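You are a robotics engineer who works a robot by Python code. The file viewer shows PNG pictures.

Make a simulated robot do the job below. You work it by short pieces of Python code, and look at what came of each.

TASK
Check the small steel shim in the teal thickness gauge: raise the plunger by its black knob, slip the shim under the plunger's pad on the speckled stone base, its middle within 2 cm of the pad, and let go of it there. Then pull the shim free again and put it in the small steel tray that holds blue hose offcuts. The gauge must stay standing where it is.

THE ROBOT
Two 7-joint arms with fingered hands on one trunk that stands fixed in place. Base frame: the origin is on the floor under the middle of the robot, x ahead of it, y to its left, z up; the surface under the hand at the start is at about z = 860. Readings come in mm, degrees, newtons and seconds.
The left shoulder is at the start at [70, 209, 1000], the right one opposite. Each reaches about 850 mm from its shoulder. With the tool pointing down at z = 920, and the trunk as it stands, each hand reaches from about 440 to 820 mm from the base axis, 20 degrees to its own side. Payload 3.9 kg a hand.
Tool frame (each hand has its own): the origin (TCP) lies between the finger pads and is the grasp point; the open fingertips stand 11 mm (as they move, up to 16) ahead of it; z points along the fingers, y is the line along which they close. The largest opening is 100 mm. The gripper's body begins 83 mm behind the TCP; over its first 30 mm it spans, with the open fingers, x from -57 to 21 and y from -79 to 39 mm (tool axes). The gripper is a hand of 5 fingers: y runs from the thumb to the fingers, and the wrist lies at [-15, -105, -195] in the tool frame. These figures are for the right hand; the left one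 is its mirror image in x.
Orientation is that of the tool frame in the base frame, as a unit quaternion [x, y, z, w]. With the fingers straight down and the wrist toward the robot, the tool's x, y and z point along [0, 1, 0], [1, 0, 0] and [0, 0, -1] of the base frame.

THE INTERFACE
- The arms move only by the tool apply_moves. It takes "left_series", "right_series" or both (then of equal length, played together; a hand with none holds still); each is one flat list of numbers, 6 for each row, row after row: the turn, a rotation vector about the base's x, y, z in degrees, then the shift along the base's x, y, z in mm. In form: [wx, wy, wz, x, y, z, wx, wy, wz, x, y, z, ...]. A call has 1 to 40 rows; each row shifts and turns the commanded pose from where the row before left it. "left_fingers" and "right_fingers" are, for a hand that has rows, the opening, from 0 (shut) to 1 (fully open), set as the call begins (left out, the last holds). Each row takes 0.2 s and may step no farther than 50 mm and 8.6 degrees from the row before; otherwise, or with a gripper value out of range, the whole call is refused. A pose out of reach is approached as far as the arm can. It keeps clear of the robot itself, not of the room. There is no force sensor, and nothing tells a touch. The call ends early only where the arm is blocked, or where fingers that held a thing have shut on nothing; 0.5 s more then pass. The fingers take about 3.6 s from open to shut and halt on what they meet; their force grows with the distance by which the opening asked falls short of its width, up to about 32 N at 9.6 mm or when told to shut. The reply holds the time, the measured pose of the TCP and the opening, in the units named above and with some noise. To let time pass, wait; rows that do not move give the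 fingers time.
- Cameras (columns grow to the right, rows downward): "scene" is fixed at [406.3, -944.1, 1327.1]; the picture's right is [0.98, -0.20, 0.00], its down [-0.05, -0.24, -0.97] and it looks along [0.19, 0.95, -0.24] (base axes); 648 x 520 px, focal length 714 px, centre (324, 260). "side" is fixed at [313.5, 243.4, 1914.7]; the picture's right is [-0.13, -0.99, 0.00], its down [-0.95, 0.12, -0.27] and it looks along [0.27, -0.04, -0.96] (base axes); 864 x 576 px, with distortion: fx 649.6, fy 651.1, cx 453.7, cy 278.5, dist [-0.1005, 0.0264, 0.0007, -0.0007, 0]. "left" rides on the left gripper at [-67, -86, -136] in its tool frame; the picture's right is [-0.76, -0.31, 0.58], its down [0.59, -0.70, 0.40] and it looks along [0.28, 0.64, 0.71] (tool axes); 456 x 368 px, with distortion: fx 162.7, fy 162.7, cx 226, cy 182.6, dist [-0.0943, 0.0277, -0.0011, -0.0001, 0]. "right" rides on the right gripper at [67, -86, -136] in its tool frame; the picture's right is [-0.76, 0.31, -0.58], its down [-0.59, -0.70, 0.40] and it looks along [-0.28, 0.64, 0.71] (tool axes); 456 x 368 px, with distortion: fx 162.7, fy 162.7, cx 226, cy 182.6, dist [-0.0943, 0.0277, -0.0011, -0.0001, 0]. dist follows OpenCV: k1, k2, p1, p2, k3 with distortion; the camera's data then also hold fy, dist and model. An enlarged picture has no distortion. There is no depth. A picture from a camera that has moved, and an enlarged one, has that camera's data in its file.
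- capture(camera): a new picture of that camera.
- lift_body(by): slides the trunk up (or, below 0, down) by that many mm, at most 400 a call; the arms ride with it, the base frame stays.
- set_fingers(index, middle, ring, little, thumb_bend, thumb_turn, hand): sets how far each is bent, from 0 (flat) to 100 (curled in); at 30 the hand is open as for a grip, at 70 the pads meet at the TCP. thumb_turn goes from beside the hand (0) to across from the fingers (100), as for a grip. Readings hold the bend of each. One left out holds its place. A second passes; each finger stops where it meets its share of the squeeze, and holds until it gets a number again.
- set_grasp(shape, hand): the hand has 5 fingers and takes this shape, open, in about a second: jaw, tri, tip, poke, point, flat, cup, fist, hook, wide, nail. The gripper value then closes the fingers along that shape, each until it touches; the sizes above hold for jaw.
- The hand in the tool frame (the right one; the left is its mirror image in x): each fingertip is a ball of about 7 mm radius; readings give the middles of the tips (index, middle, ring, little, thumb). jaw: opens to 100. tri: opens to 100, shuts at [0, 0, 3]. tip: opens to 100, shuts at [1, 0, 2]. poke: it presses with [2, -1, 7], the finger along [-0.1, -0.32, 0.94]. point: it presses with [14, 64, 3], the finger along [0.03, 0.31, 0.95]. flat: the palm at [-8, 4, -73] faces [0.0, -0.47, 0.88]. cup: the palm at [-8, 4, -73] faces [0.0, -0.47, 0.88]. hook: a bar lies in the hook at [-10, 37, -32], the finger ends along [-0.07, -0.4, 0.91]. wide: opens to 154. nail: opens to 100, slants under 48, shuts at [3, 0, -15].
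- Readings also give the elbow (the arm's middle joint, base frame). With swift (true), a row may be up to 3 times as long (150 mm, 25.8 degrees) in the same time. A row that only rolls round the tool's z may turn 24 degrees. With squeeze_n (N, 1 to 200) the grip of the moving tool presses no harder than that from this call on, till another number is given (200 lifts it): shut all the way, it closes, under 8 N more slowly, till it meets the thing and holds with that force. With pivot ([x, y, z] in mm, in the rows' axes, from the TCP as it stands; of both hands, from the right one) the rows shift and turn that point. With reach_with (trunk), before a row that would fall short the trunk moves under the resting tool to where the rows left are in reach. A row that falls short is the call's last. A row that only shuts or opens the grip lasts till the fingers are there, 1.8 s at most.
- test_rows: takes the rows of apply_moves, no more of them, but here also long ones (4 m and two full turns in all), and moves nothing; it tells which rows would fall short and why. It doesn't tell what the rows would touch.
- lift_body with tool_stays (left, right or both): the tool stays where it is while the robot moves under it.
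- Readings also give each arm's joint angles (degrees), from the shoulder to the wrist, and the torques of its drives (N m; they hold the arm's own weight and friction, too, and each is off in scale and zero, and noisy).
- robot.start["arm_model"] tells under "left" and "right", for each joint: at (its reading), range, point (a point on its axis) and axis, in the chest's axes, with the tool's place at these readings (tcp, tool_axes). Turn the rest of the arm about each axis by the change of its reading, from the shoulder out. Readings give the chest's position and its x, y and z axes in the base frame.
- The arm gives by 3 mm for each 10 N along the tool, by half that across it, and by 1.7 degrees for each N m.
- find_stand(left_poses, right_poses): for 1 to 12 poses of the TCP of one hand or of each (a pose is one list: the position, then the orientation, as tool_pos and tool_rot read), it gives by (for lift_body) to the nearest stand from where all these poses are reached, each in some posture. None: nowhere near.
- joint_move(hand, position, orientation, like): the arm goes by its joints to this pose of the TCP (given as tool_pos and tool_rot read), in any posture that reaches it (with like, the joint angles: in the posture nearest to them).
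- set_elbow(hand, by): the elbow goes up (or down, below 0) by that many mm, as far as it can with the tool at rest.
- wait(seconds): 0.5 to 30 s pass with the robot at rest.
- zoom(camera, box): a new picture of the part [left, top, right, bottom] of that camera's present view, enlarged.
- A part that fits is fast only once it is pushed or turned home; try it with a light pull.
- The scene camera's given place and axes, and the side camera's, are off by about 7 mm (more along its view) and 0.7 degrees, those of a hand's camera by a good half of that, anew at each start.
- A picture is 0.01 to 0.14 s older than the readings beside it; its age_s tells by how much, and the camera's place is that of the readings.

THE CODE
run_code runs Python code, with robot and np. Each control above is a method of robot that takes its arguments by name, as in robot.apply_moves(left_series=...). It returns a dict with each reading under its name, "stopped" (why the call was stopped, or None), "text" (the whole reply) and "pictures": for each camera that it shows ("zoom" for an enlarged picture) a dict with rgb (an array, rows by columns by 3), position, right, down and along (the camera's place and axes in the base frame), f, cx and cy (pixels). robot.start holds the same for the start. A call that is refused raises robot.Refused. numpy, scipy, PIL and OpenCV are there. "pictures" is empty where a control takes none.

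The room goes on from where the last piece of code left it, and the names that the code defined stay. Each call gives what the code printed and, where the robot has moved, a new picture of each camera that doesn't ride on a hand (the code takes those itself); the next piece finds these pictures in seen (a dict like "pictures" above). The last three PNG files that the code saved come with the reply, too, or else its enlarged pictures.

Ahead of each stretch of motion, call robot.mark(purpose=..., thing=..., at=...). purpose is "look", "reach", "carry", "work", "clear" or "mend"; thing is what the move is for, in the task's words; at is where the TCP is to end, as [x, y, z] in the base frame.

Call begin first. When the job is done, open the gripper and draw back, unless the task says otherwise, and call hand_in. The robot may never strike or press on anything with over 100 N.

Request:
begin()

```text
The code runs in /workdir/runs/start0.
clock: 0.0
left_tool_pos: [399.8, 444.5, 1193.9]
left_tool_rot: [0.545, 0.838, 0.001, 0.0]
left_finger_gap: 99.8
left_shape: jaw
left_bend: [30.0, 30.0, 30.0, 30.0, 30.0, 98.0]
left_fingertips: [[-5.8, 54.5, 0.2], [11.1, 57.1, 3.7], [27.9, 57.2, 0.2], [42.6, 54.1, -20.8], [0.3, -57.7, 2.9]]
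left_joint angles: [165.4, 71.3, 70.3, 87.1, -32.2, -148.7, 90.6]
left_joint torques: [8.26, -13.32, 5.89, -1.96, -0.34, 0.07, -0.01]
left_elbow: [108.2, 471.1, 1112.8]
right_tool_pos: [432.2, 0.4, 1174.6]
right_tool_rot: [0.546, 0.838, 0.0, -0.001]
right_finger_gap: 99.7
right_shape: jaw
right_bend: [30.0, 30.0, 30.0, 30.0, 30.0, 98.0]
right_fingertips: [[6.0, 54.2, 0.1], [-11.0, 56.8, 4.2], [-28.1, 57.1, -0.4], [-42.7, 53.2, -21.0], [0.3, -58.0, 3.0]]
right_joint angles: [152.2, 30.3, 79.1, 90.4, 91.4, 97.6, -171.1]
right_joint torques: [10.24, -0.25, 5.59, -6.11, -0.27, -0.59, 0.07]
right_elbow: [199.2, -327.2, 1231.2]
trunk travel left (down, up): [-642.0, 198.0]
chest position: [-0.6, -0.1, 1001.2]
chest axes: [[1.0, 0.0, 0.0], [0.0, 1.0, 0.0], [0.0, 0.0, 1.0]]
at 0 s; pictures: scene, side
```

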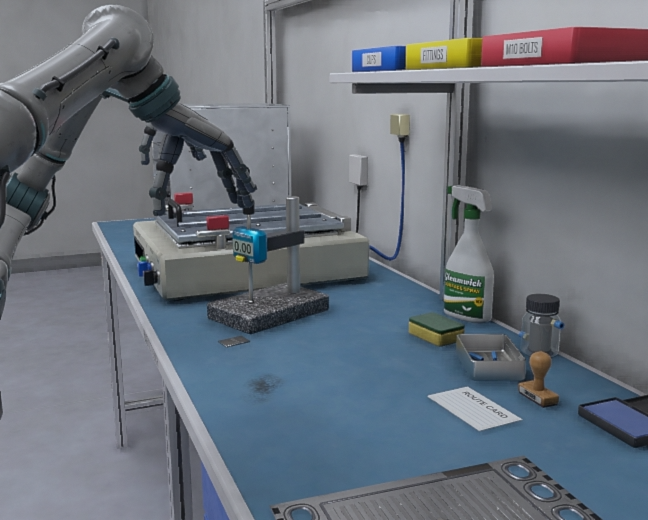

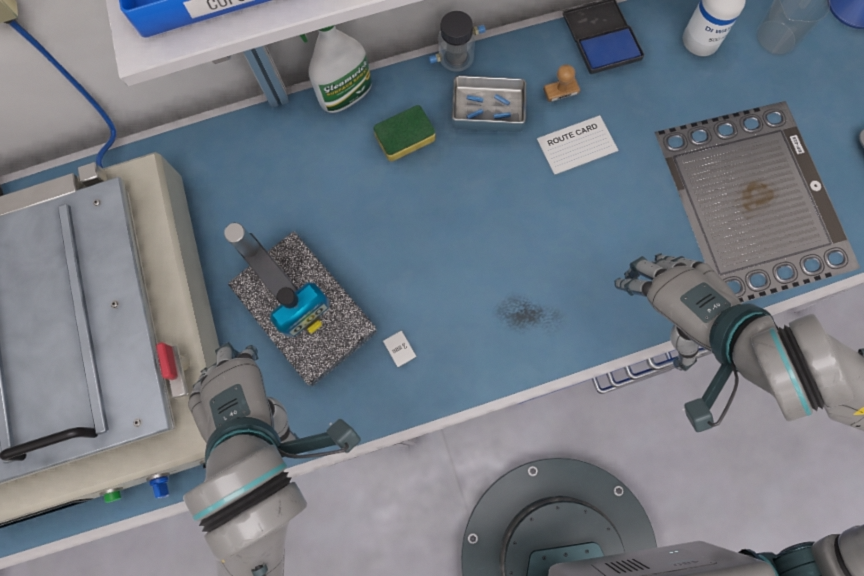

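```python
import json
print(robot.start.keys())
print(json.dumps(robot.start['arm_model'],default=lambda o:np.array(o).tolist()))
from PIL import Image
def save(p,name): Image.fromarray(np.array(p['rgb']).astype(np.uint8)).save(name)
def meta(p): return {k:v for k,v in p.items() if k!='rgb'}
z1=robot.zoom(camera='scene',box=[190,180,350,360])['pictures']['zoom']
z2=robot.zoom(camera='side',box=[210,210,430,400])['pictures']['zoom']
print(meta(z1),z1['rgb'].shape);print(meta(z2),z2['rgb'].shape)
for k,p in robot.start['pictures'].items(): print(k,meta(p))
save(z1,'z1.png');save(z2,'z2.png')
```

```text
dict_keys(['stopped', 'text', 'clock', 'left_tool_pos', 'left_tool_rot', 'left_finger_gap', 'left_shape', 'left_bend', 'left_fingertips', 'left_joint angles', 'left_joint torques', 'left_elbow', 'right_tool_pos', 'right_tool_rot', 'right_finger_gap', 'right_shape', 'right_bend', 'right_fingertips', 'right_joint angles', 'right_joint torques', 'right_elbow', 'trunk travel left (down, up)', 'chest position', 'chest axes', 'pictures', 'arm_model'])
{"left": {"at": [165.38, 71.27, 70.34, 87.11, -32.24, -148.72, 90.58], "range": [[-66.0, 170.0], [-23.0, 147.0], [-147.0, 147.0], [2.0, 144.0], [-164.0, 164.0], [-164.0, 164.0], [-172.0, 172.0]], "point": [[70.0, 139.5, 0.0], [70.0, 208.7, 0.0], [77.0, 290.6, 26.9], [109.7, 472.6, 112.6], [171.0, 473.7, 206.1], [297.9, 415.5, 387.7], [328.1, 429.0, 343.8]], "axis": [[0.0, -1.0, 0.0], [-0.9676, 0.0, 0.2524], [-0.081, -0.947, -0.3107], [0.8308, 0.108, -0.5459], [-0.554, 0.2542, -0.7928], [-0.9102, -0.3959, -0.1219], [-0.5499, -0.245, 0.7985]], "slides": [false, false, false, false, false, false, false], "tcp": [400.1, 444.6, 192.8], "tool_axes": [[-0.407, 0.9134, -0.0001], [0.9134, 0.407, 0.0003], [0.0003, 0.0, -1.0]]}, "right": {"at":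 [152.24, 30.26, 79.11, 90.44, 91.42, 97.6, -171.06], "range": [[-66.0, 170.0], [-23.0, 147.0], [-147.0, 147.0], [2.0, 144.0], [-164.0, 164.0], [-164.0, 164.0], [-172.0, 172.0]], "point": [[70.0, -139.5, 0.0], [70.0, -208.8, 0.0], [104.8, -252.3, 66.1], [197.7, -328.8, 230.6], [252.3, -251.7, 290.5], [342.6, -56.5, 369.3], [372.9, -43.0, 325.3]], "axis": [[0.0, -1.0, 0.0], [0.8849, 0.0, -0.4657], [0.4023, -0.5039, 0.7644], [-0.8246, 0.1632, 0.5416], [0.3946, 0.8521, 0.344], [-0.1713, 0.8602, -0.4803], [0.5497, 0.245, -0.7986]], "slides": [false, false, false, false, false, false, false], "tcp": [432.6, 0.0, 174.3], "tool_axes": [[-0.4069, 0.9135, 0.0001], [0.9135, 0.4069, 0.0], [0.0, 0.0001, -1.0]]}}
{'position': array([ 406.3, -944.1, 1327.1]), 'right': array([ 0.9803, -0.1974,  0.    ]), 'down': array([-0.0474, -0.2353, -0.9708]), 'along': array([ 0.1916,  0.9517, -0.24  ]), 'f': 2063.7, 'cx': 480.0, 'cy': 231.1, 'age_s': 0.038} (520, 648, 3)
{'position': array([ 313.5,  243.4, 1914.7]), 'right': array([-0.1298, -0.9915,  0.    ]), 'down': array([-0.9547,  0.125 , -0.2699]), 'along': array([ 0.2676, -0.035 , -0.9629]), 'f': 1942.9, 'cx': 837.9, 'cy': 207.6, 'age_s': 0.026} (576, 864, 3)
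scene {'position': array([ 406.3, -944.1, 1327.1]), 'right': array([ 0.9803, -0.1974,  0.    ]), 'down': array([-0.0474, -0.2353, -0.9708]), 'along': array([ 0.1916,  0.9517, -0.24  ]), 'f': 714.3, 'cx': 324.0, 'cy': 260.0, 'age_s': 0.038}
right {'position': array([ 327.5,   26. , 1309.8]), 'right': array([ 0.5888, -0.5662,  0.5769]), 'down': array([-0.4032, -0.8242, -0.3974]), 'along': array([ 0.7006,  0.0014, -0.7136]), 'f': 162.7, 'cx': 226.0, 'cy': 182.6, 'fy': 162.7, 'dist': array([-0.0943,  0.0277, -0.0011, -0.0001,  0.    ]), 'model': 'radial', 'age_s': 0.033}
left {'position': array([ 348.8,  348.5, 1329.1]), 'right': array([ 0.0268, -0.8163, -0.5769]), 'down': array([-0.8815,  0.2528, -0.3988]), 'along': array([ 0.4715,  0.5193, -0.7128]), 'f': 162.7, 'cx': 226.0, 'cy': 182.6, 'fy': 162.7, 'dist': array([-0.0943,  0.0277, -0.0011, -0.0001,  0.    ]), 'model': 'radial', 'age_s': 0.054}
side {'position': array([ 313.5,  243.4, 1914.7]), 'right': array([-0.1298, -0.9915,  0.    ]), 'down': array([-0.9547,  0.125 , -0.2699]), 'along': array([ 0.2676, -0.035 , -0.9629]), 'f': 649.6, 'cx': 453.7, 'cy': 278.5, 'fy': 651.1, 'dist': array([-0.1005,  0.0264,  0.0007, -0.0007,  0.    ]), 'model': 'radial', 'age_s': 0.026}
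at 0 s; pictures: z1.png, z2.png
```

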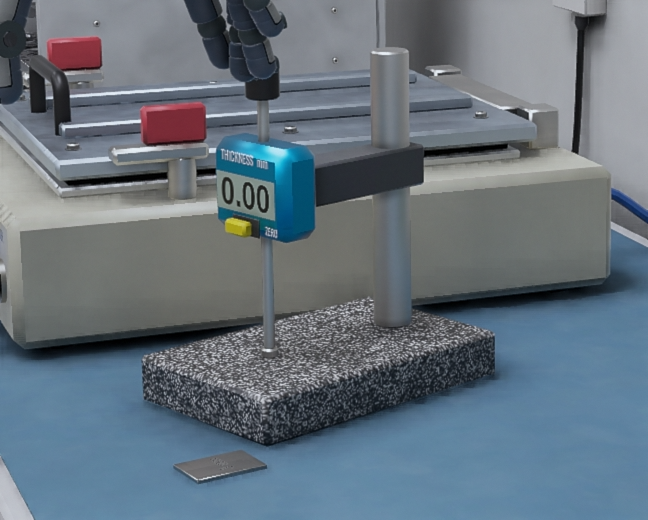

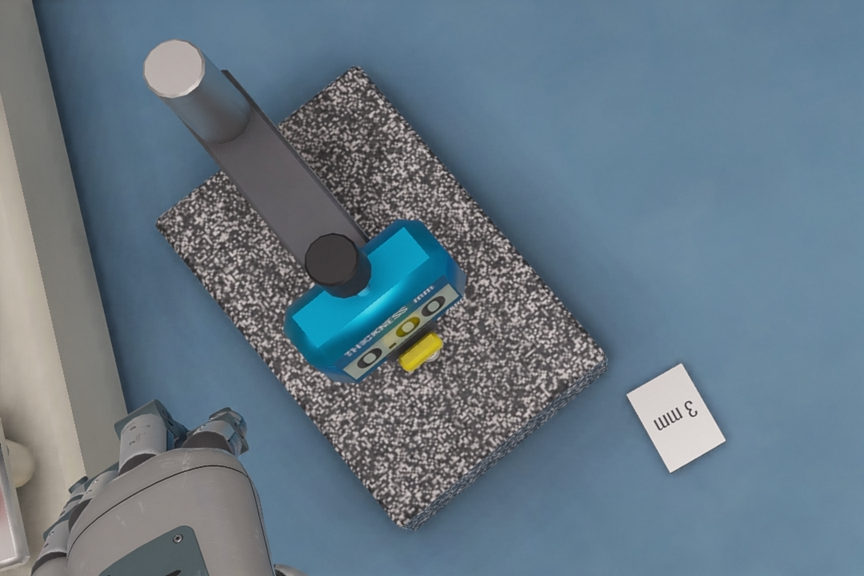

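```python
pl=robot.capture(camera='left')['pictures']['left'];pr=robot.capture(camera='right')['pictures']['right']
im=np.hstack([pl['rgb'],pr['rgb']]);Image.fromarray(im).resize((im.shape[1]*2,im.shape[0]*2),Image.LANCZOS).save('h.png')
z3=robot.zoom(camera='scene',box=[200,275,308,362])['pictures']['zoom']
z4=robot.zoom(camera='scene',box=[205,185,313,272])['pictures']['zoom']
save(z3,'z3.png');save(z4,'z4.png');print(meta(z3),meta(z4))
```

```text
{'position': array([ 406.3, -944.1, 1327.1]), 'right': array([ 0.9803, -0.1974,  0.    ]), 'down': array([-0.0474, -0.2353, -0.9708]), 'along': array([ 0.1916,  0.9517, -0.24  ]), 'f': 4269.6, 'cx': 742.4, 'cy': -89.7, 'age_s': 0.038} {'position': array([ 406.3, -944.1, 1327.1]), 'right': array([ 0.9803, -0.1974,  0.    ]), 'down': array([-0.0474, -0.2353, -0.9708]), 'along': array([ 0.1916,  0.9517, -0.24  ]), 'f': 4269.6, 'cx': 712.5, 'cy': 448.3, 'age_s': 0.038}
at 0 s; pictures: h.png, z3.png, z4.png
```

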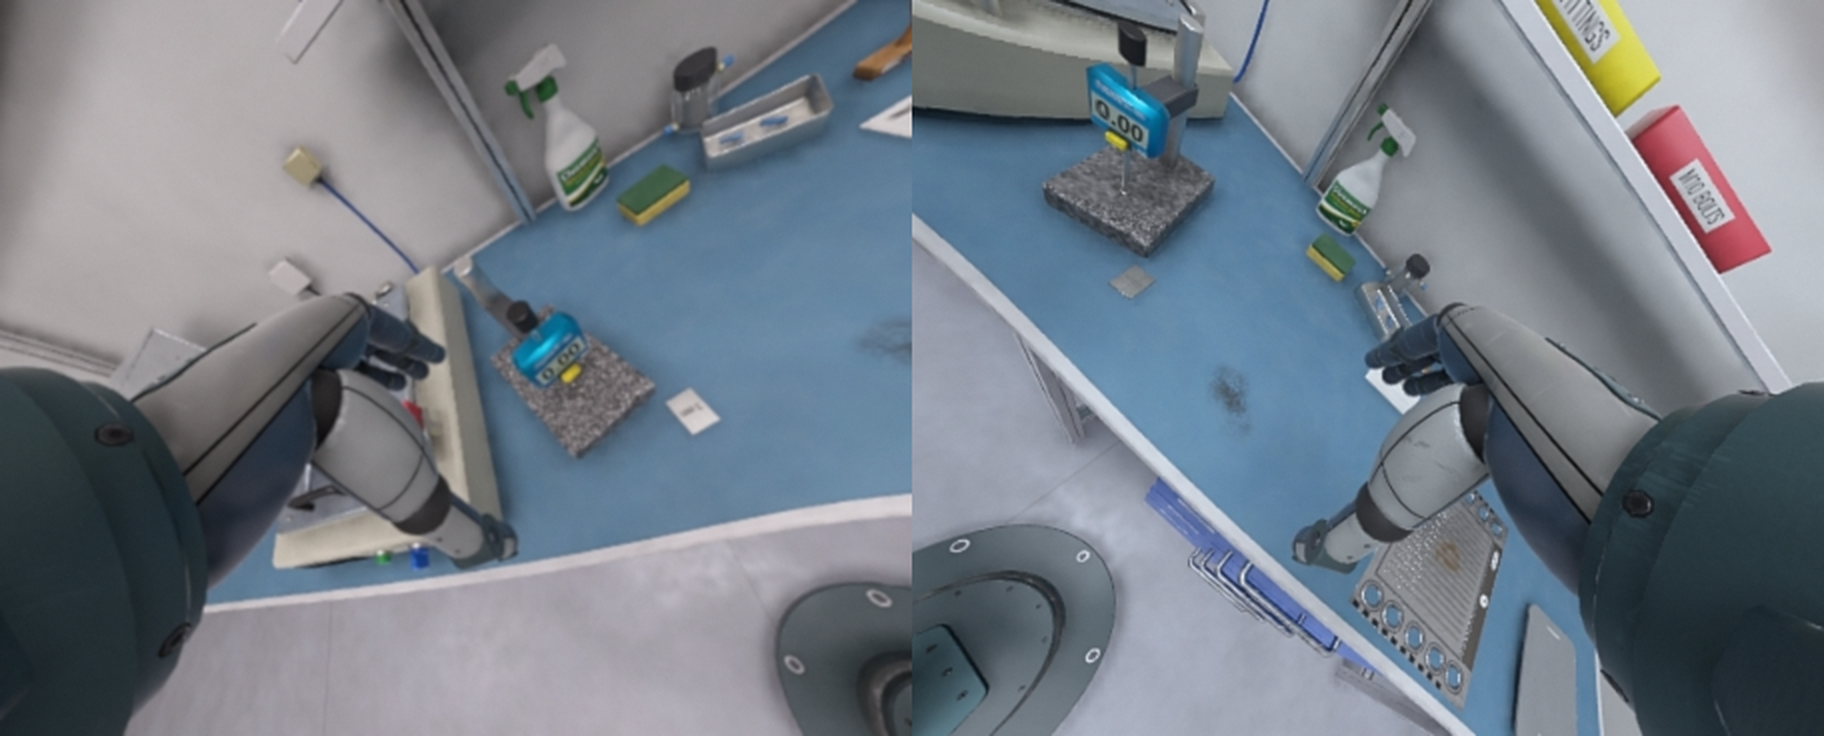

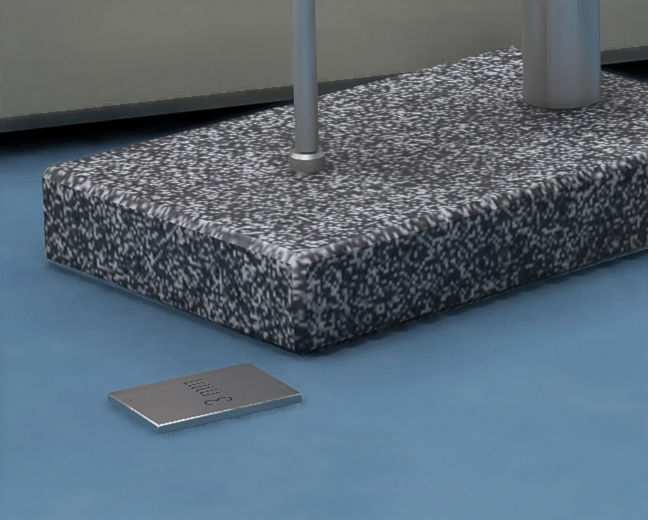

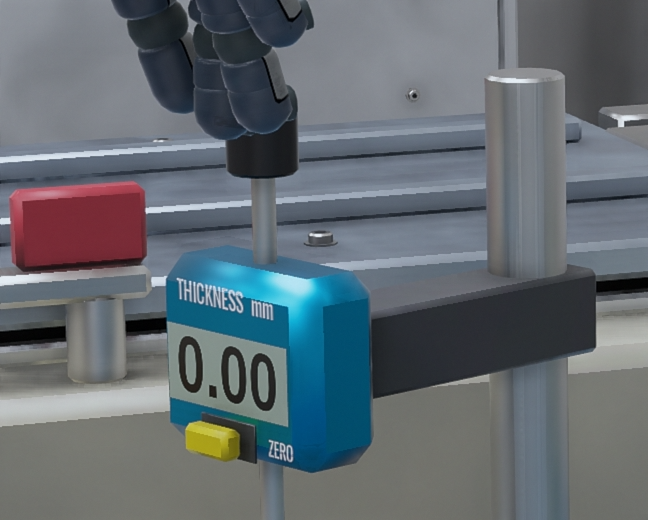

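```python
zl=robot.zoom(camera='left',box=[215,115,375,240])['pictures']['zoom']
zr=robot.zoom(camera='right',box=[30,0,200,160])['pictures']['zoom']
save(zl,'zl.png');save(zr,'zr.png');print(meta(zl),meta(zr),zl['rgb'].shape)
def up(p,name,s=2): 
    im=Image.fromarray(np.array(p['rgb']).astype(np.uint8)); im.resize((im.width*s,im.height*s),Image.LANCZOS).save(name)
up(zl,'zl.png');up(zr,'zr.png')
```

```text
{'position': array([ 348.8,  348.5, 1329.1]), 'right': array([ 0.0268, -0.8163, -0.5769]), 'down': array([-0.8815,  0.2528, -0.3988]), 'along': array([ 0.4715,  0.5193, -0.7128]), 'f': 432.1, 'cx': 29.5, 'cy': 200.0, 'age_s': 0.054} {'position': array([ 327.5,   26. , 1309.8]), 'right': array([ 0.5888, -0.5662,  0.5769]), 'down': array([-0.4032, -0.8242, -0.3974]), 'along': array([ 0.7006,  0.0014, -0.7136]), 'f': 346.9, 'cx': 482.7, 'cy': 420.7, 'age_s': 0.033} (373, 456, 3)
at 0 s; pictures: zl.png, zr.png
```

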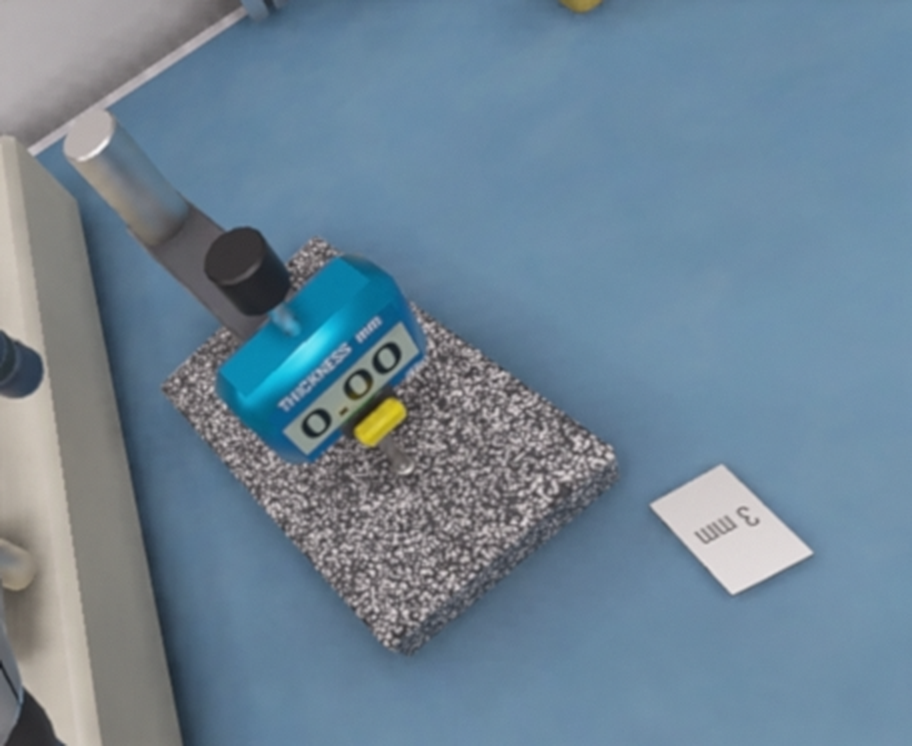

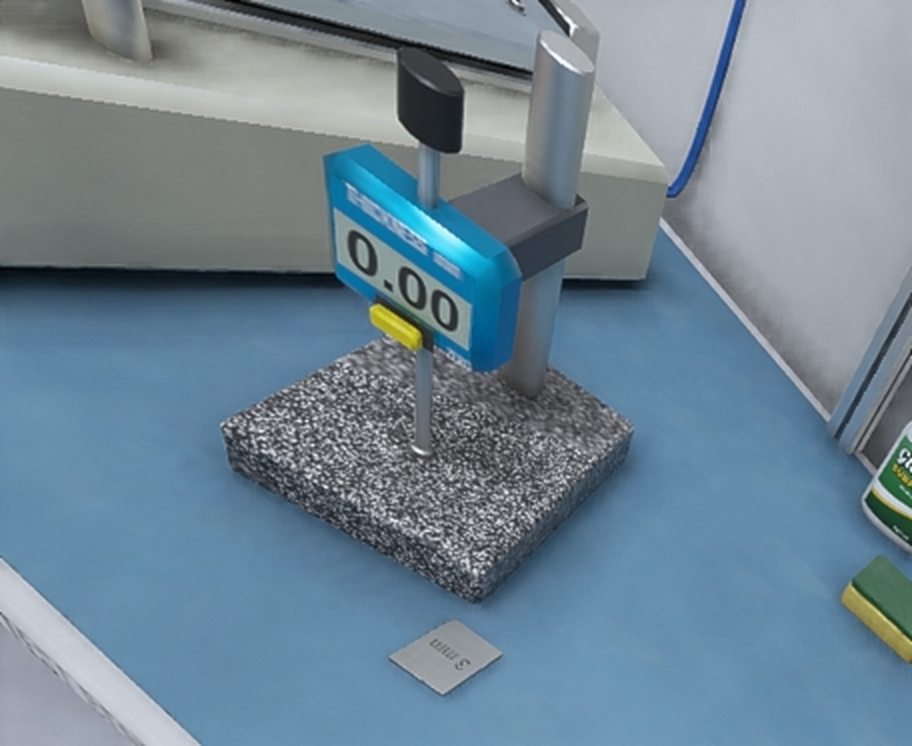

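```python
from scipy.spatial.transform import Rotation as R
from scipy.optimize import least_squares
import cv2
np.set_printoptions(precision=1,suppress=True,linewidth=160)
zt1=robot.zoom(camera='side',box=[415,45,565,145])['pictures']['zoom']
zt2=robot.zoom(camera='scene',box=[440,305,560,405])['pictures']['zoom']
zt3=robot.zoom(camera='left',box=[300,15,430,120])['pictures']['zoom']
save(zt1,'t1.png');save(zt2,'t2.png');up(zt3,'t3.png')
```

```text
at 0 s; pictures: t1.png, t2.png, t3.png
```

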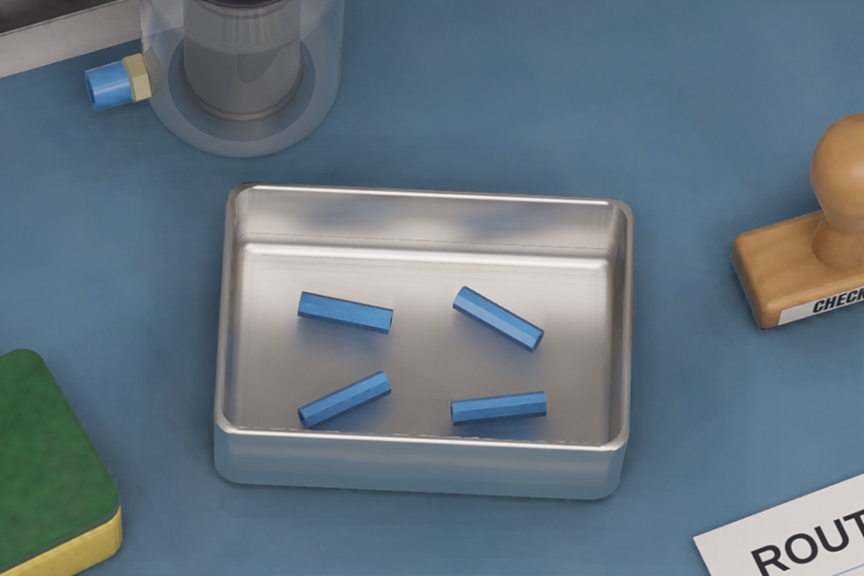

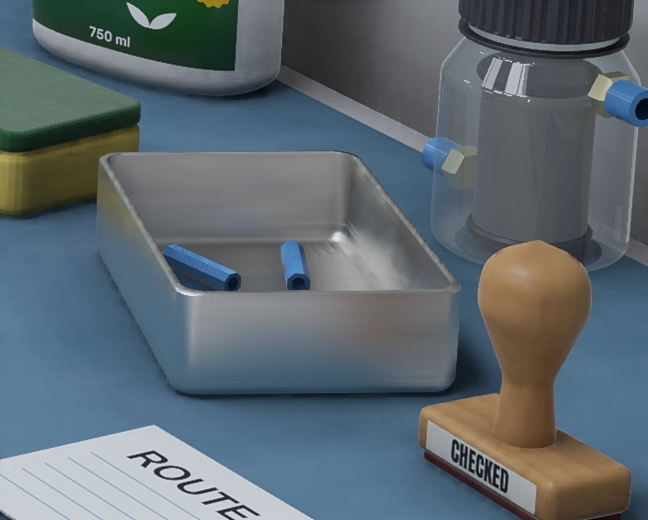

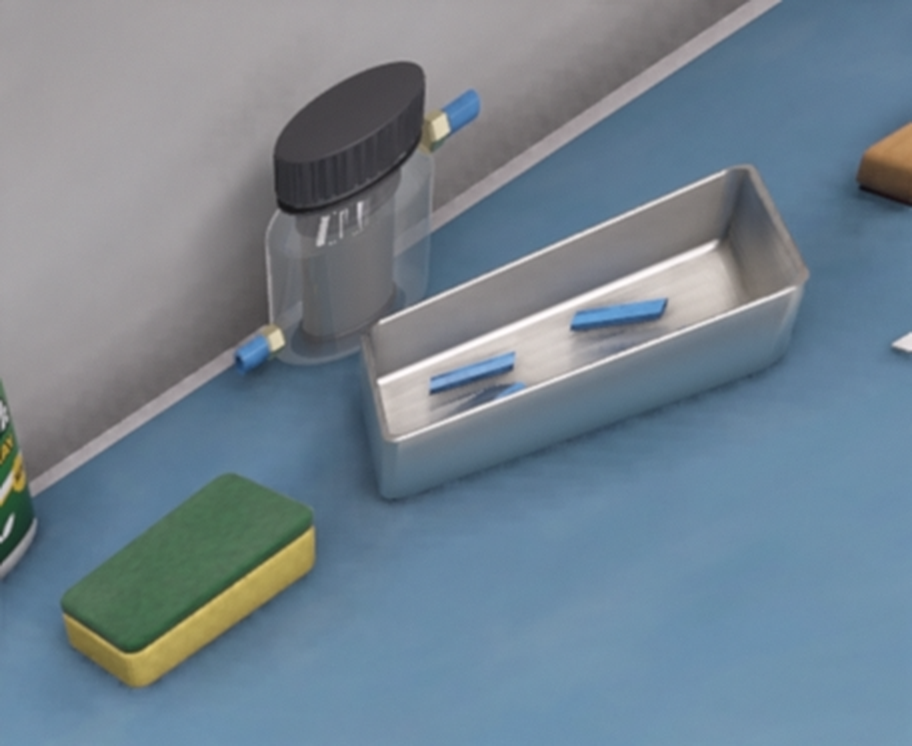

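```python
def axes(p): return np.array([p['right'],p['down'],p['along']],float)
def proj(p,X,corr=None):
    A=axes(p);c=np.array(p['position'],float)
    v=(np.atleast_2d(X)-c)@A.T
    if corr is not None: v=R.from_rotvec(np.radians(corr[:3])).apply(v-corr[3:])
    return np.squeeze(np.c_[p['f']*v[:,0]/v[:,2]+p['cx'],p['f']*v[:,1]/v[:,2]+p['cy']])
def ray(p,uv,corr=None):
    A=axes(p);c=np.array(p['position'],float)
    d=np.array([(uv[0]-p['cx'])/p['f'],(uv[1]-p['cy'])/p['f'],1.])
    if corr is not None:
        d=R.from_rotvec(np.radians(corr[:3])).inv().apply(d); c=c+corr[3:]@A
    d=d@A; return c,d/np.linalg.norm(d)
def onz(p,uv,z,corr=None):
    c,d=ray(p,uv,corr); return c+d*(z-c[2])/d[2]
obs=[]
def add(n,cam,p,uv,s=1): obs.append((n,cam,p,np.array(uv,float)/s))
for n,a,b,c,d in [('sA',(682,363),(722,464),(502,654),(301,393)),('sB',(627,396),(651,505),(455,619),(247,362)),('sC',(671,472),(732,594),(390,657),(108,394)),('sD',(725,440),(813,551),(443,693),(159,426)),
   ('bFR',(604,358),(615,449),(478,566),(299,259)),('bFL',(400,523),(393,649),(223,425),(45,170))]:
    add(n,'side',z2,a);add(n,'left',zl,b,2);add(n,'right',zr,c,2);add(n,'scene',z3,d)
add('bBL','side',z2,(158,220));add('bBL','left',zl,(163,386),2)
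add('bBR','side',z2,(357,66));add('bBR','left',zl,(317,236),2);add('bBR','right',zr,(632,425),2);add('bBR','scene',z1,(494,333))
add('col','side',z2,(173,68));add('col','left',zl,(89,135),2);add('col','right',zr,(565,52),2);add('col','scene',z4,(525,75))
add('knobT','side',z2,(331,259));add('knobT','left',zl,(235,255),2);add('knobT','right',zr,(431,70),2)
add('pad','scene',z3,(307,168));add('pad','left',zl,(403,467),2);add('pad','right',zr,(423,451),2)
add('rodtop','scene',z4,(265,262));add('rodtop','left',zl,(291,328),2);add('rodtop','right',zr,(429,204),2)
add('btn','scene',z4,(207,442));add('btn','left',zl,(384,428),2);add('btn','right',zr,(392,328),2);add('btn','side',z2,(425,358))
for n,a,b,c in [('tBL',(238,187),(352,153),(366,327)),('tBR',(627,205),(456,287),(745,168)),('tFR',(620,445),(183,291),(803,278)),('tFL',(219,425),(103,156),(391,438))]:
    add(n,'side',zt1,a);add(n,'scene',zt2,b);add(n,'left',zt3,c,2)
cams=['scene','side','left','right']
def BA(obs,extra=None,verbose=True):
    names=list(dict.fromkeys(o[0] for o in obs))
    def tri(n):
        M=np.zeros((3,3));b=np.zeros(3)
        for o in obs:
            if o[0]==n:
                c,d=ray(o[2],o[3]);Q=np.eye(3)-np.outer(d,d);M+=Q;b+=Q@c
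        return np.linalg.lstsq(M+1e-9*np.eye(3),b+1e-9*np.array([500,300,900]),rcond=None)[0]
    x0=np.r_[np.zeros(24),np.concatenate([tri(n) for n in names])]
    def un(x): return {c:x[6*i:6*i+6] for i,c in enumerate(cams)},{n:x[24+3*i:27+3*i] for i,n in enumerate(names)}
    def res(x):
        C,P=un(x);r=[]
        for n,cam,p,uv in obs:
            c,d=ray(p,uv,C[cam]);v=P[n]-c
            r+=list((v-d*(v@d))/(0.5 if n[0]=='s' else 1.0))
        for c in cams:
            k=1 if c in('scene','side') else .55
            r+=list(C[c][:3]/(.45*k))+list(C[c][3:]/(np.array([4,4,7])*k))
        if extra: r+=list(extra(C,P))
        return np.array(r)
    s=least_squares(res,x0);C,P=un(s.x)
    if verbose:
        print('cost',s.cost)
        for c in C: print(c,np.round(C[c],2).tolist())
        for n in P: print(n,P[n])
    return C,P
def ex(C,P):
    zs=[P[k][2] for k in('sA','sB','sC','sD')];zb=[P[k][2] for k in('bFR','bFL','bBL','bBR')];zt=[P[k][2] for k in('tFR','tFL','tBL','tBR')]
    return np.r_[(zs-np.mean(zs))/.2,(zb-np.mean(zb))/.5,(zt-np.mean(zt))/.5,(P['knobT']-P['pad'])[:2]/.5,(P['rodtop']-P['pad'])[:2]/.5]
C,P=BA(obs,ex)
for a,b in [('sA','sB'),('sB','sC'),('sC','sD'),('sD','sA'),('bFR','bFL'),('bFR','bBR'),('bFL','bBL'),('pad','col'),('tFL','tFR'),('tFL','tBL')]:
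    v=P[b]-P[a];print(a,b,np.linalg.norm(v[:2]).round(1),np.degrees(np.arctan2(v[1],v[0])).round(1))
```

```text
cost 32.36136233600603
scene [0.0, -0.03, -0.19, 0.96, 3.32, -2.64]
side [0.5, 0.09, 0.05, -3.47, 1.56, 6.23]
left [-0.31, -0.27, 0.25, 1.85, 0.2, -1.94]
right [-0.34, 0.02, -0.21, 0.86, -2.12, -4.26]
sA [519.3 307.7 860.3]
sB [505.7 339.  860.4]
sC [460.9 320.1 860.3]
sD [474.5 288.9 860.4]
bFR [523.2 347.5 891.7]
bFL [447.8 459.4 891.4]
bBL [627.5 578.6 891.4]
bBR [701.9 466.2 891.2]
col [ 633.7  502.9 1095.5]
knobT [ 536.4  438.  1100.8]
pad [536.3 438.3 893.4]
rodtop [ 536.4  438.3 1046.3]
btn [513.1 422.7 990.1]
tBL [957.3 160.8 892.3]
tBR [934.   39.6 892.2]
tFR [851.8  54.8 892.5]
tFL [874.3 176.7 892.2]
sA sB 34.1 113.5
sB sC 48.6 -157.2
sC sD 34.0 -66.5
sD sA 48.6 22.7
bFR bFL 134.9 124.0
bFR bBR 214.5 33.6
bFL bBL 215.7 33.6
pad col 116.9 33.6
tFL tFR 124.0 -100.4
tFL tBL 84.5 -10.9
at 0 s; pictures: none, as the robot has not moved
```

```python
robot.mark(purpose='reach',thing='small steel shim',at=[480,310,868])
r=robot.set_grasp(shape='nail',hand='left');print(r['text'])
a=robot.zoom(camera='left',box=[110,130,290,300])['pictures']['zoom'];up(a,'a.png')
b=robot.zoom(camera='scene',box=[110,90,270,220])['pictures']['zoom'];save(b,'b.png')
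c=robot.zoom(camera='side',box=[160,330,380,520])['pictures']['zoom'];save(c,'c.png')
```

```text
clock: 0.9
left_tool_pos: [399.8, 444.4, 1193.9]
left_tool_rot: [0.545, 0.838, 0.001, 0.0]
left_finger_gap: 99.8
left_shape: nail
left_bend: [30.0, 90.0, 90.0, 92.0, 29.0, 98.0]
left_fingertips: [[-0.6, 54.4, 0.3], [9.4, -10.8, -29.9], [23.9, -15.8, -34.5], [35.5, -13.8, -41.9], [0.3, -57.7, 2.9]]
left_joint angles: [165.4, 71.3, 70.3, 87.1, -32.2, -148.7, 90.6]
left_joint torques: [8.37, -13.26, 6.7, -1.8, -0.36, 0.1, -0.01]
left_elbow: [108.2, 471.1, 1112.8]
right_tool_pos: [432.1, 0.3, 1174.6]
right_tool_rot: [0.546, 0.838, 0.0, -0.001]
right_finger_gap: 99.7
right_shape: jaw
right_bend: [30.0, 30.0, 30.0, 30.0, 30.0, 98.0]
right_fingertips: [[6.0, 54.2, 0.1], [-11.0, 56.8, 4.2], [-28.1, 57.1, -0.4], [-42.7, 53.2, -21.0], [0.3, -58.0, 3.0]]
right_joint angles: [152.2, 30.3, 79.1, 90.4, 91.4, 97.6, -171.1]
right_joint torques: [9.87, -0.51, 5.56, -5.77, -0.27, -0.63, 0.04]
right_elbow: [199.2, -327.2, 1231.2]
trunk travel left (down, up): [-642.0, 198.0]
chest position: [-0.6, -0.1, 1001.2]
chest axes: [[1.0, 0.0, 0.0], [0.0, 1.0, 0.0], [0.0, 0.0, 1.0]]
at 1 s; pictures: scene, side, a.png, b.png, c.png
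```

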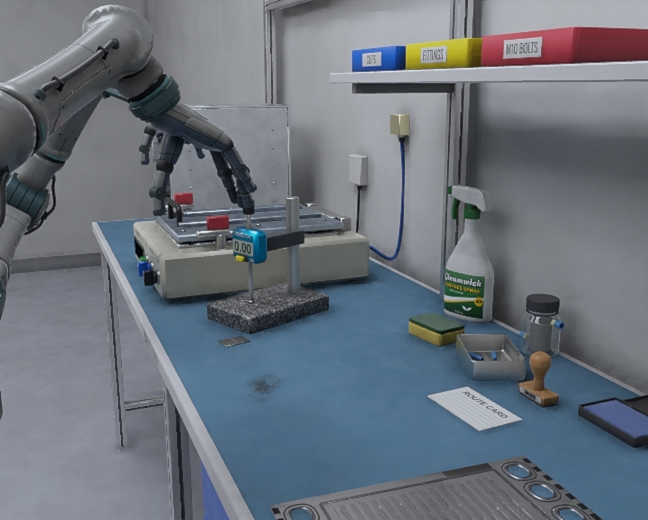

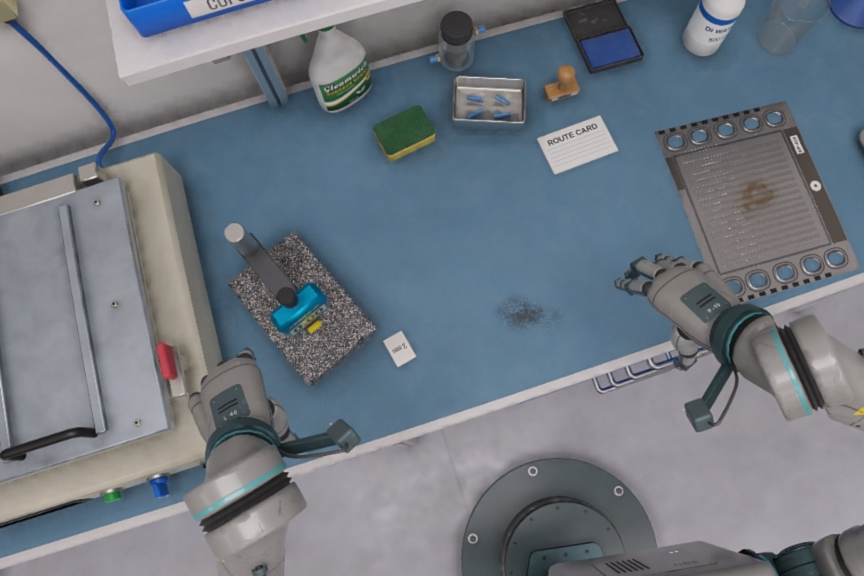

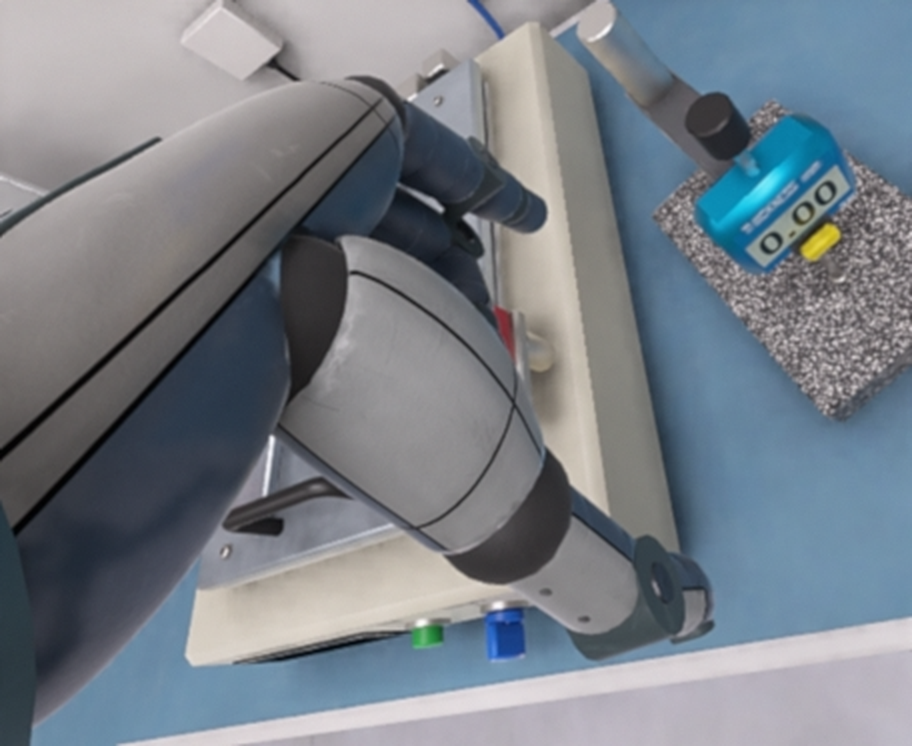

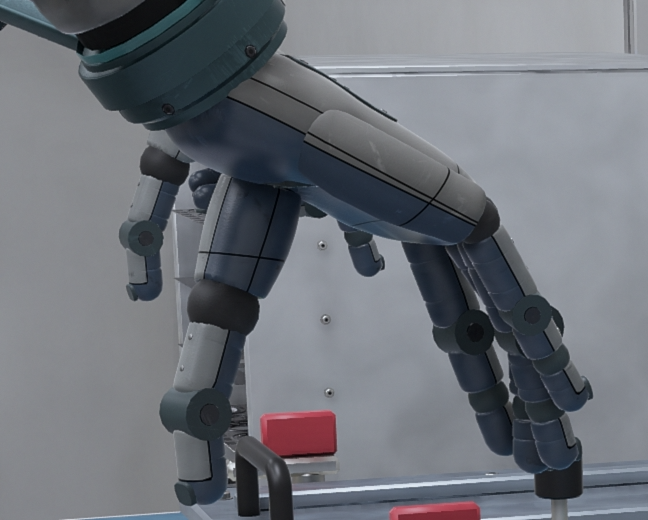

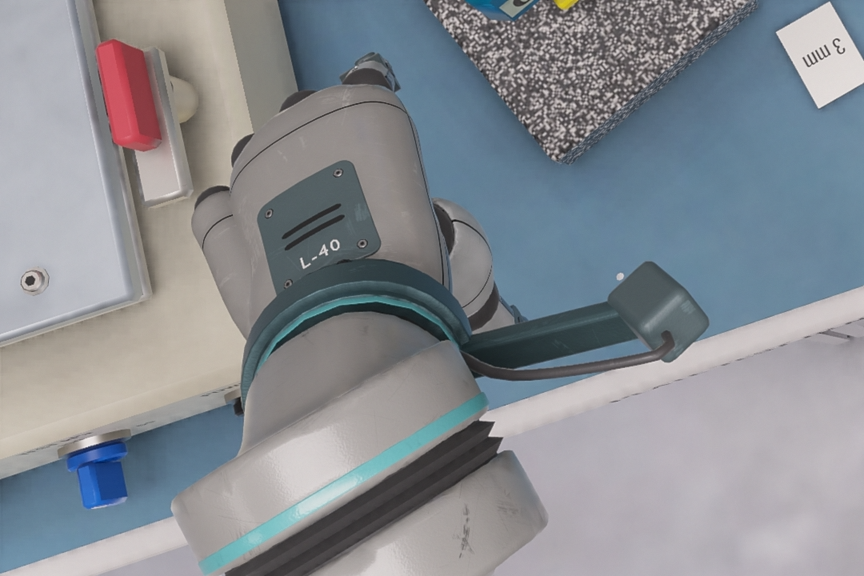

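```python
f1=robot.zoom(camera='scene',box=[140,185,185,221])['pictures']['zoom']
f2=robot.zoom(camera='scene',box=[222,180,267,216])['pictures']['zoom']
f3=robot.zoom(camera='side',box=[605,245,675,305])['pictures']['zoom']
f4=robot.zoom(camera='left',box=[220,245,260,285])['pictures']['zoom']
f5=robot.zoom(camera='left',box=[190,150,230,190])['pictures']['zoom']
def pose(r,h): return np.array(r[h+'_tool_pos'],float),R.from_quat(r[h+'_tool_rot'])
def tips(r,h):
    p,q=pose(r,h); return p+q.apply(np.array(r[h+'_fingertips'],float))
def draw(p,pts,corr=None,rad=7,s=1,col=(255,0,0),im=None):
    if im is None: im=cv2.resize(np.ascontiguousarray(p['rgb']).astype(np.uint8),None,fx=s,fy=s,interpolation=cv2.INTER_CUBIC)
    for X in np.atleast_2d(pts):
        d=(X-p['position'])@p['along']
        if d<5: continue
        u=proj(p,X,corr)*s
        if np.abs(u).max()<1e4: cv2.circle(im,(int(round(u[0])),int(round(u[1]))),max(1,int(round(rad*p['f']*s/d))),col,1)
    return im
T=np.r_[tips(r,'left'),tips(r,'right')]
Image.fromarray(np.hstack([draw(f1,T,C['scene']),draw(f2,T,C['scene'])])).save('a.png')
Image.fromarray(draw(f3,T,C['side'])).save('b.png')
Image.fromarray(np.hstack([draw(f4,T,C['left'],s=2),draw(f5,T,C['left'],s=2)])).save('c.png')
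print(f1['f'],f2['f'],f3['f'],f4['f'])
```

```text
10286.6 10286.6 6176.2 1395.3
at 1 s; pictures: a.png, b.png, c.png
```

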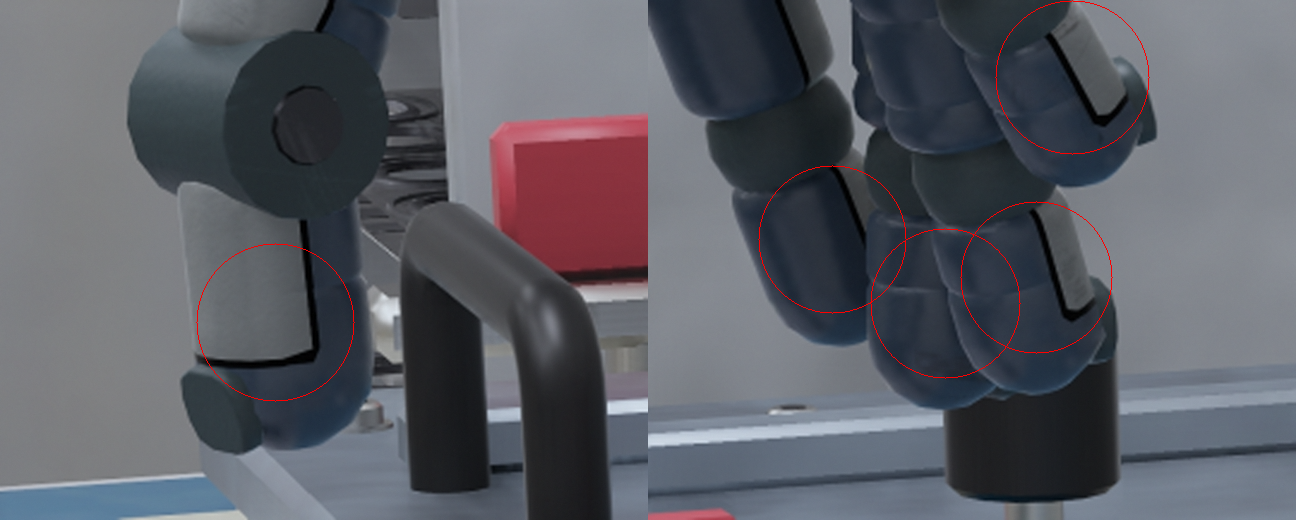

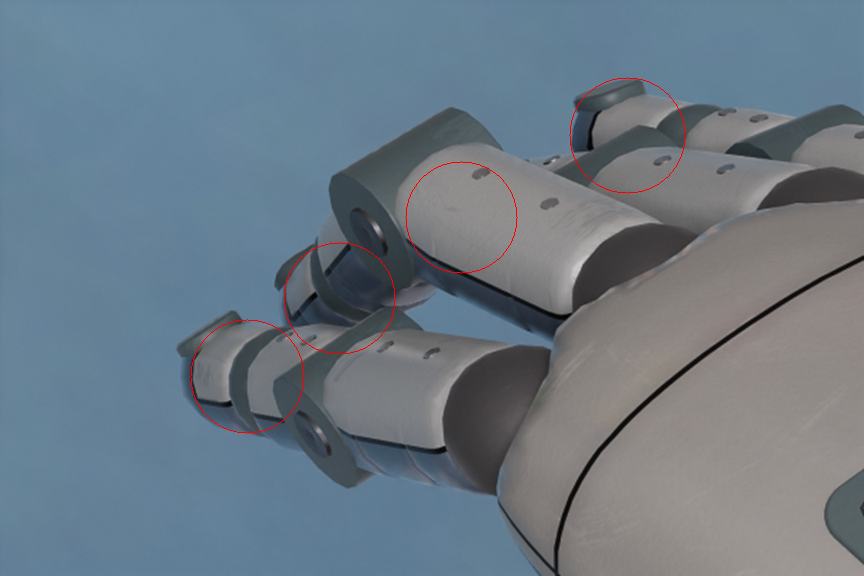

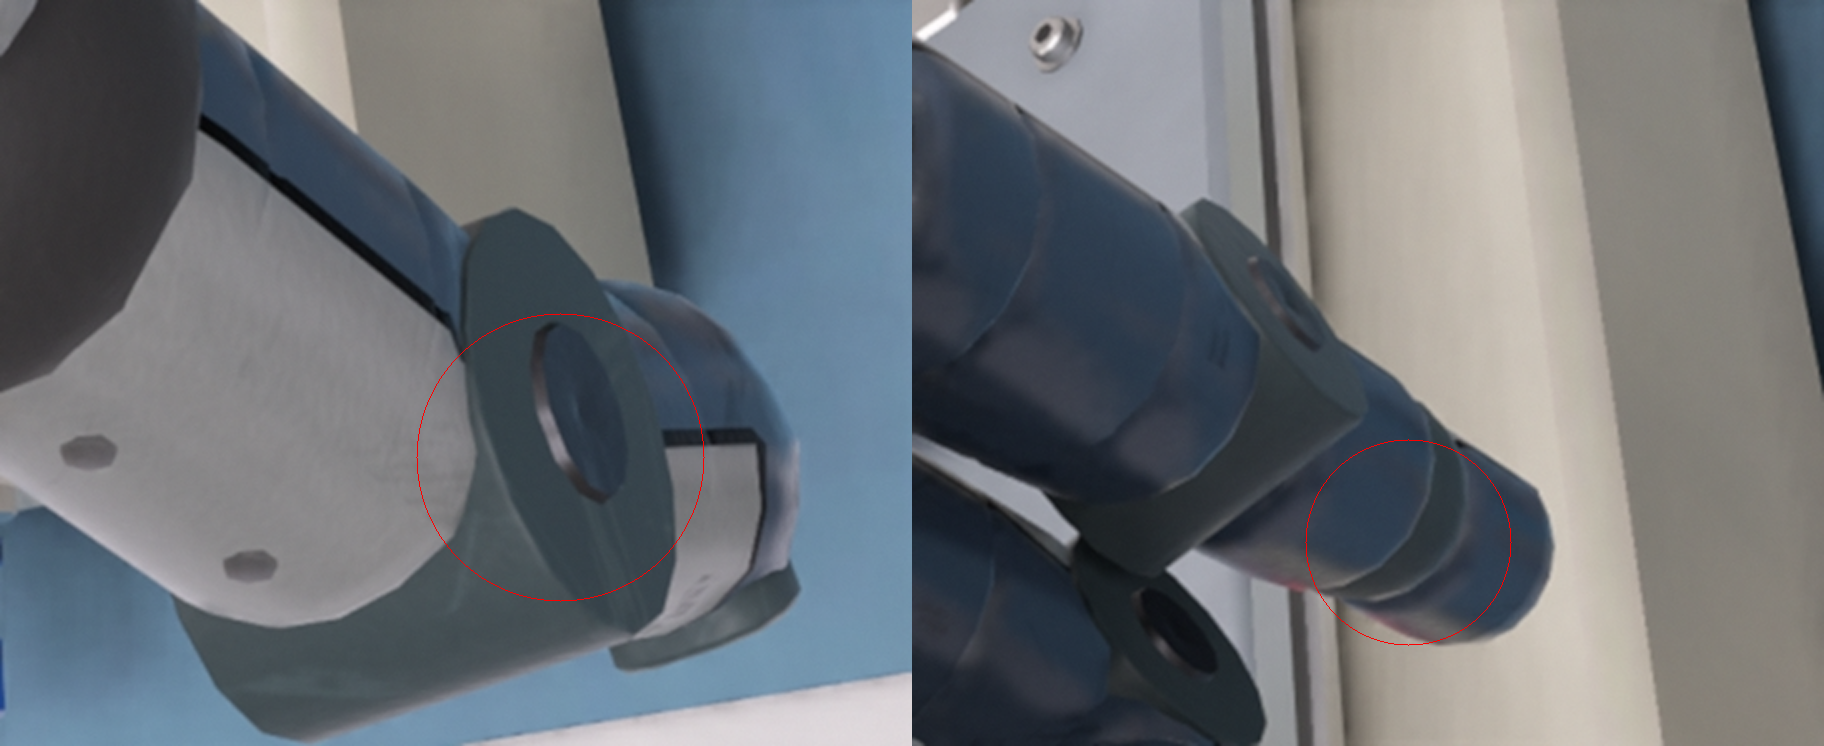

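```python
TL=tips(r,'left');TR=tips(r,'right')
known=[('scene',f1,(283,367),TR[4],1),('scene',f2,(179,271),TR[0],1),('scene',f2,(292,334),TR[1],1),('scene',f2,(383,320),TR[2],1),('scene',f2,(422,112),TR[3],1),
 ('side',f3,(240,375),TR[0],1),('left',f4,(325,232),TL[4],1.5),('left',f5,(271,273),TL[0],1.0)]
def ex2(C,P):
    rr=list(ex(C,P))
    for cam,p,uv,X,sg in known:
        c,d=ray(p,uv,C[cam]);v=X-c;rr+=list((v-d*(v@d))/sg)
    rr.append((P['sA'][2]-863)/1.5)
    return rr
C,P=BA(obs,ex2)
g1=robot.zoom(camera='side',box=[250,260,350,350])['pictures']['zoom']
g2=robot.zoom(camera='scene',box=[220,215,290,272])['pictures']['zoom']
g3=robot.zoom(camera='right',box=[75,5,150,90])['pictures']['zoom']
pad=P['pad'].copy();zs=np.mean([P[k][2] for k in('bFR','bFL','bBL','bBR')]);print(zs)
ang=np.arctan2(*(P['col']-pad)[1::-1]);U=np.array([np.cos(ang),np.sin(ang),0]);V=np.array([-U[1],U[0],0]);Z=np.array([0,0,1.]);print(np.degrees(ang))
def G(u,v,z): return np.r_[pad[:2],0]+u*U+v*V+z*Z
def box(im,p,corr,u0,u1,v0,v1,z0,z1,s=1,col=(255,0,0)):
    pts=np.array([G(u,v,z) for u in(u0,u1) for v in(v0,v1) for z in(z0,z1)]);q=np.round(proj(p,pts,corr)*s).astype(int)
    for i in range(8):
        for b in(1,2,4):
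            if not i&b: cv2.line(im,tuple(map(int,q[i])),tuple(map(int,q[i|b])),col,1)
BX={'head':(-16,16,-36,36,985,1049),'btn':(-28,-16,-11,11,988,998),'knob':(-11.5,11.5,-11.5,11.5,1079,1104),'arm':(16,135,-15,15,1003,1031)}
for n,p,cam,s in(('a',g1,'side',1),('b',g2,'scene',1),('c',g3,'right',2)):
    im=draw(p,[pad],C[cam],s=s)
    for b in BX.values(): box(im,p,C[cam],*b,s=s)
    Image.fromarray(im).save(n+'.png')
```

```text
cost 36.29751990085935
scene [0.01, 0.0, -0.26, 1.97, 0.31, -5.26]
side [0.46, 0.17, -0.01, -3.01, 1.71, 1.55]
left [-0.36, -0.27, 0.22, -1.08, -0.16, -3.52]
right [-0.41, 0.02, -0.31, 1.37, -2.97, -6.22]
sA [519.2 309.  862.8]
sB [505.6 340.4 862.8]
sC [460.8 321.6 862.7]
sD [474.3 290.3 862.8]
bFR [523.1 348.9 894.2]
bFL [447.7 461.  893.9]
bBL [627.9 580.5 893.8]
bBR [702.3 467.8 893.7]
col [ 634.   504.4 1098.3]
knobT [ 536.4  439.5 1103.4]
pad [536.3 439.8 896. ]
rodtop [ 536.4  439.8 1049. ]
btn [513.  424.1 992.8]
tBL [958.3 161.5 894.4]
tBR [934.8  39.9 894.3]
tFR [852.5  55.3 894.6]
tFL [875.1 177.5 894.3]
893.9067670710867
33.50440656488769
at 1 s; pictures: a.png, b.png, c.png
```

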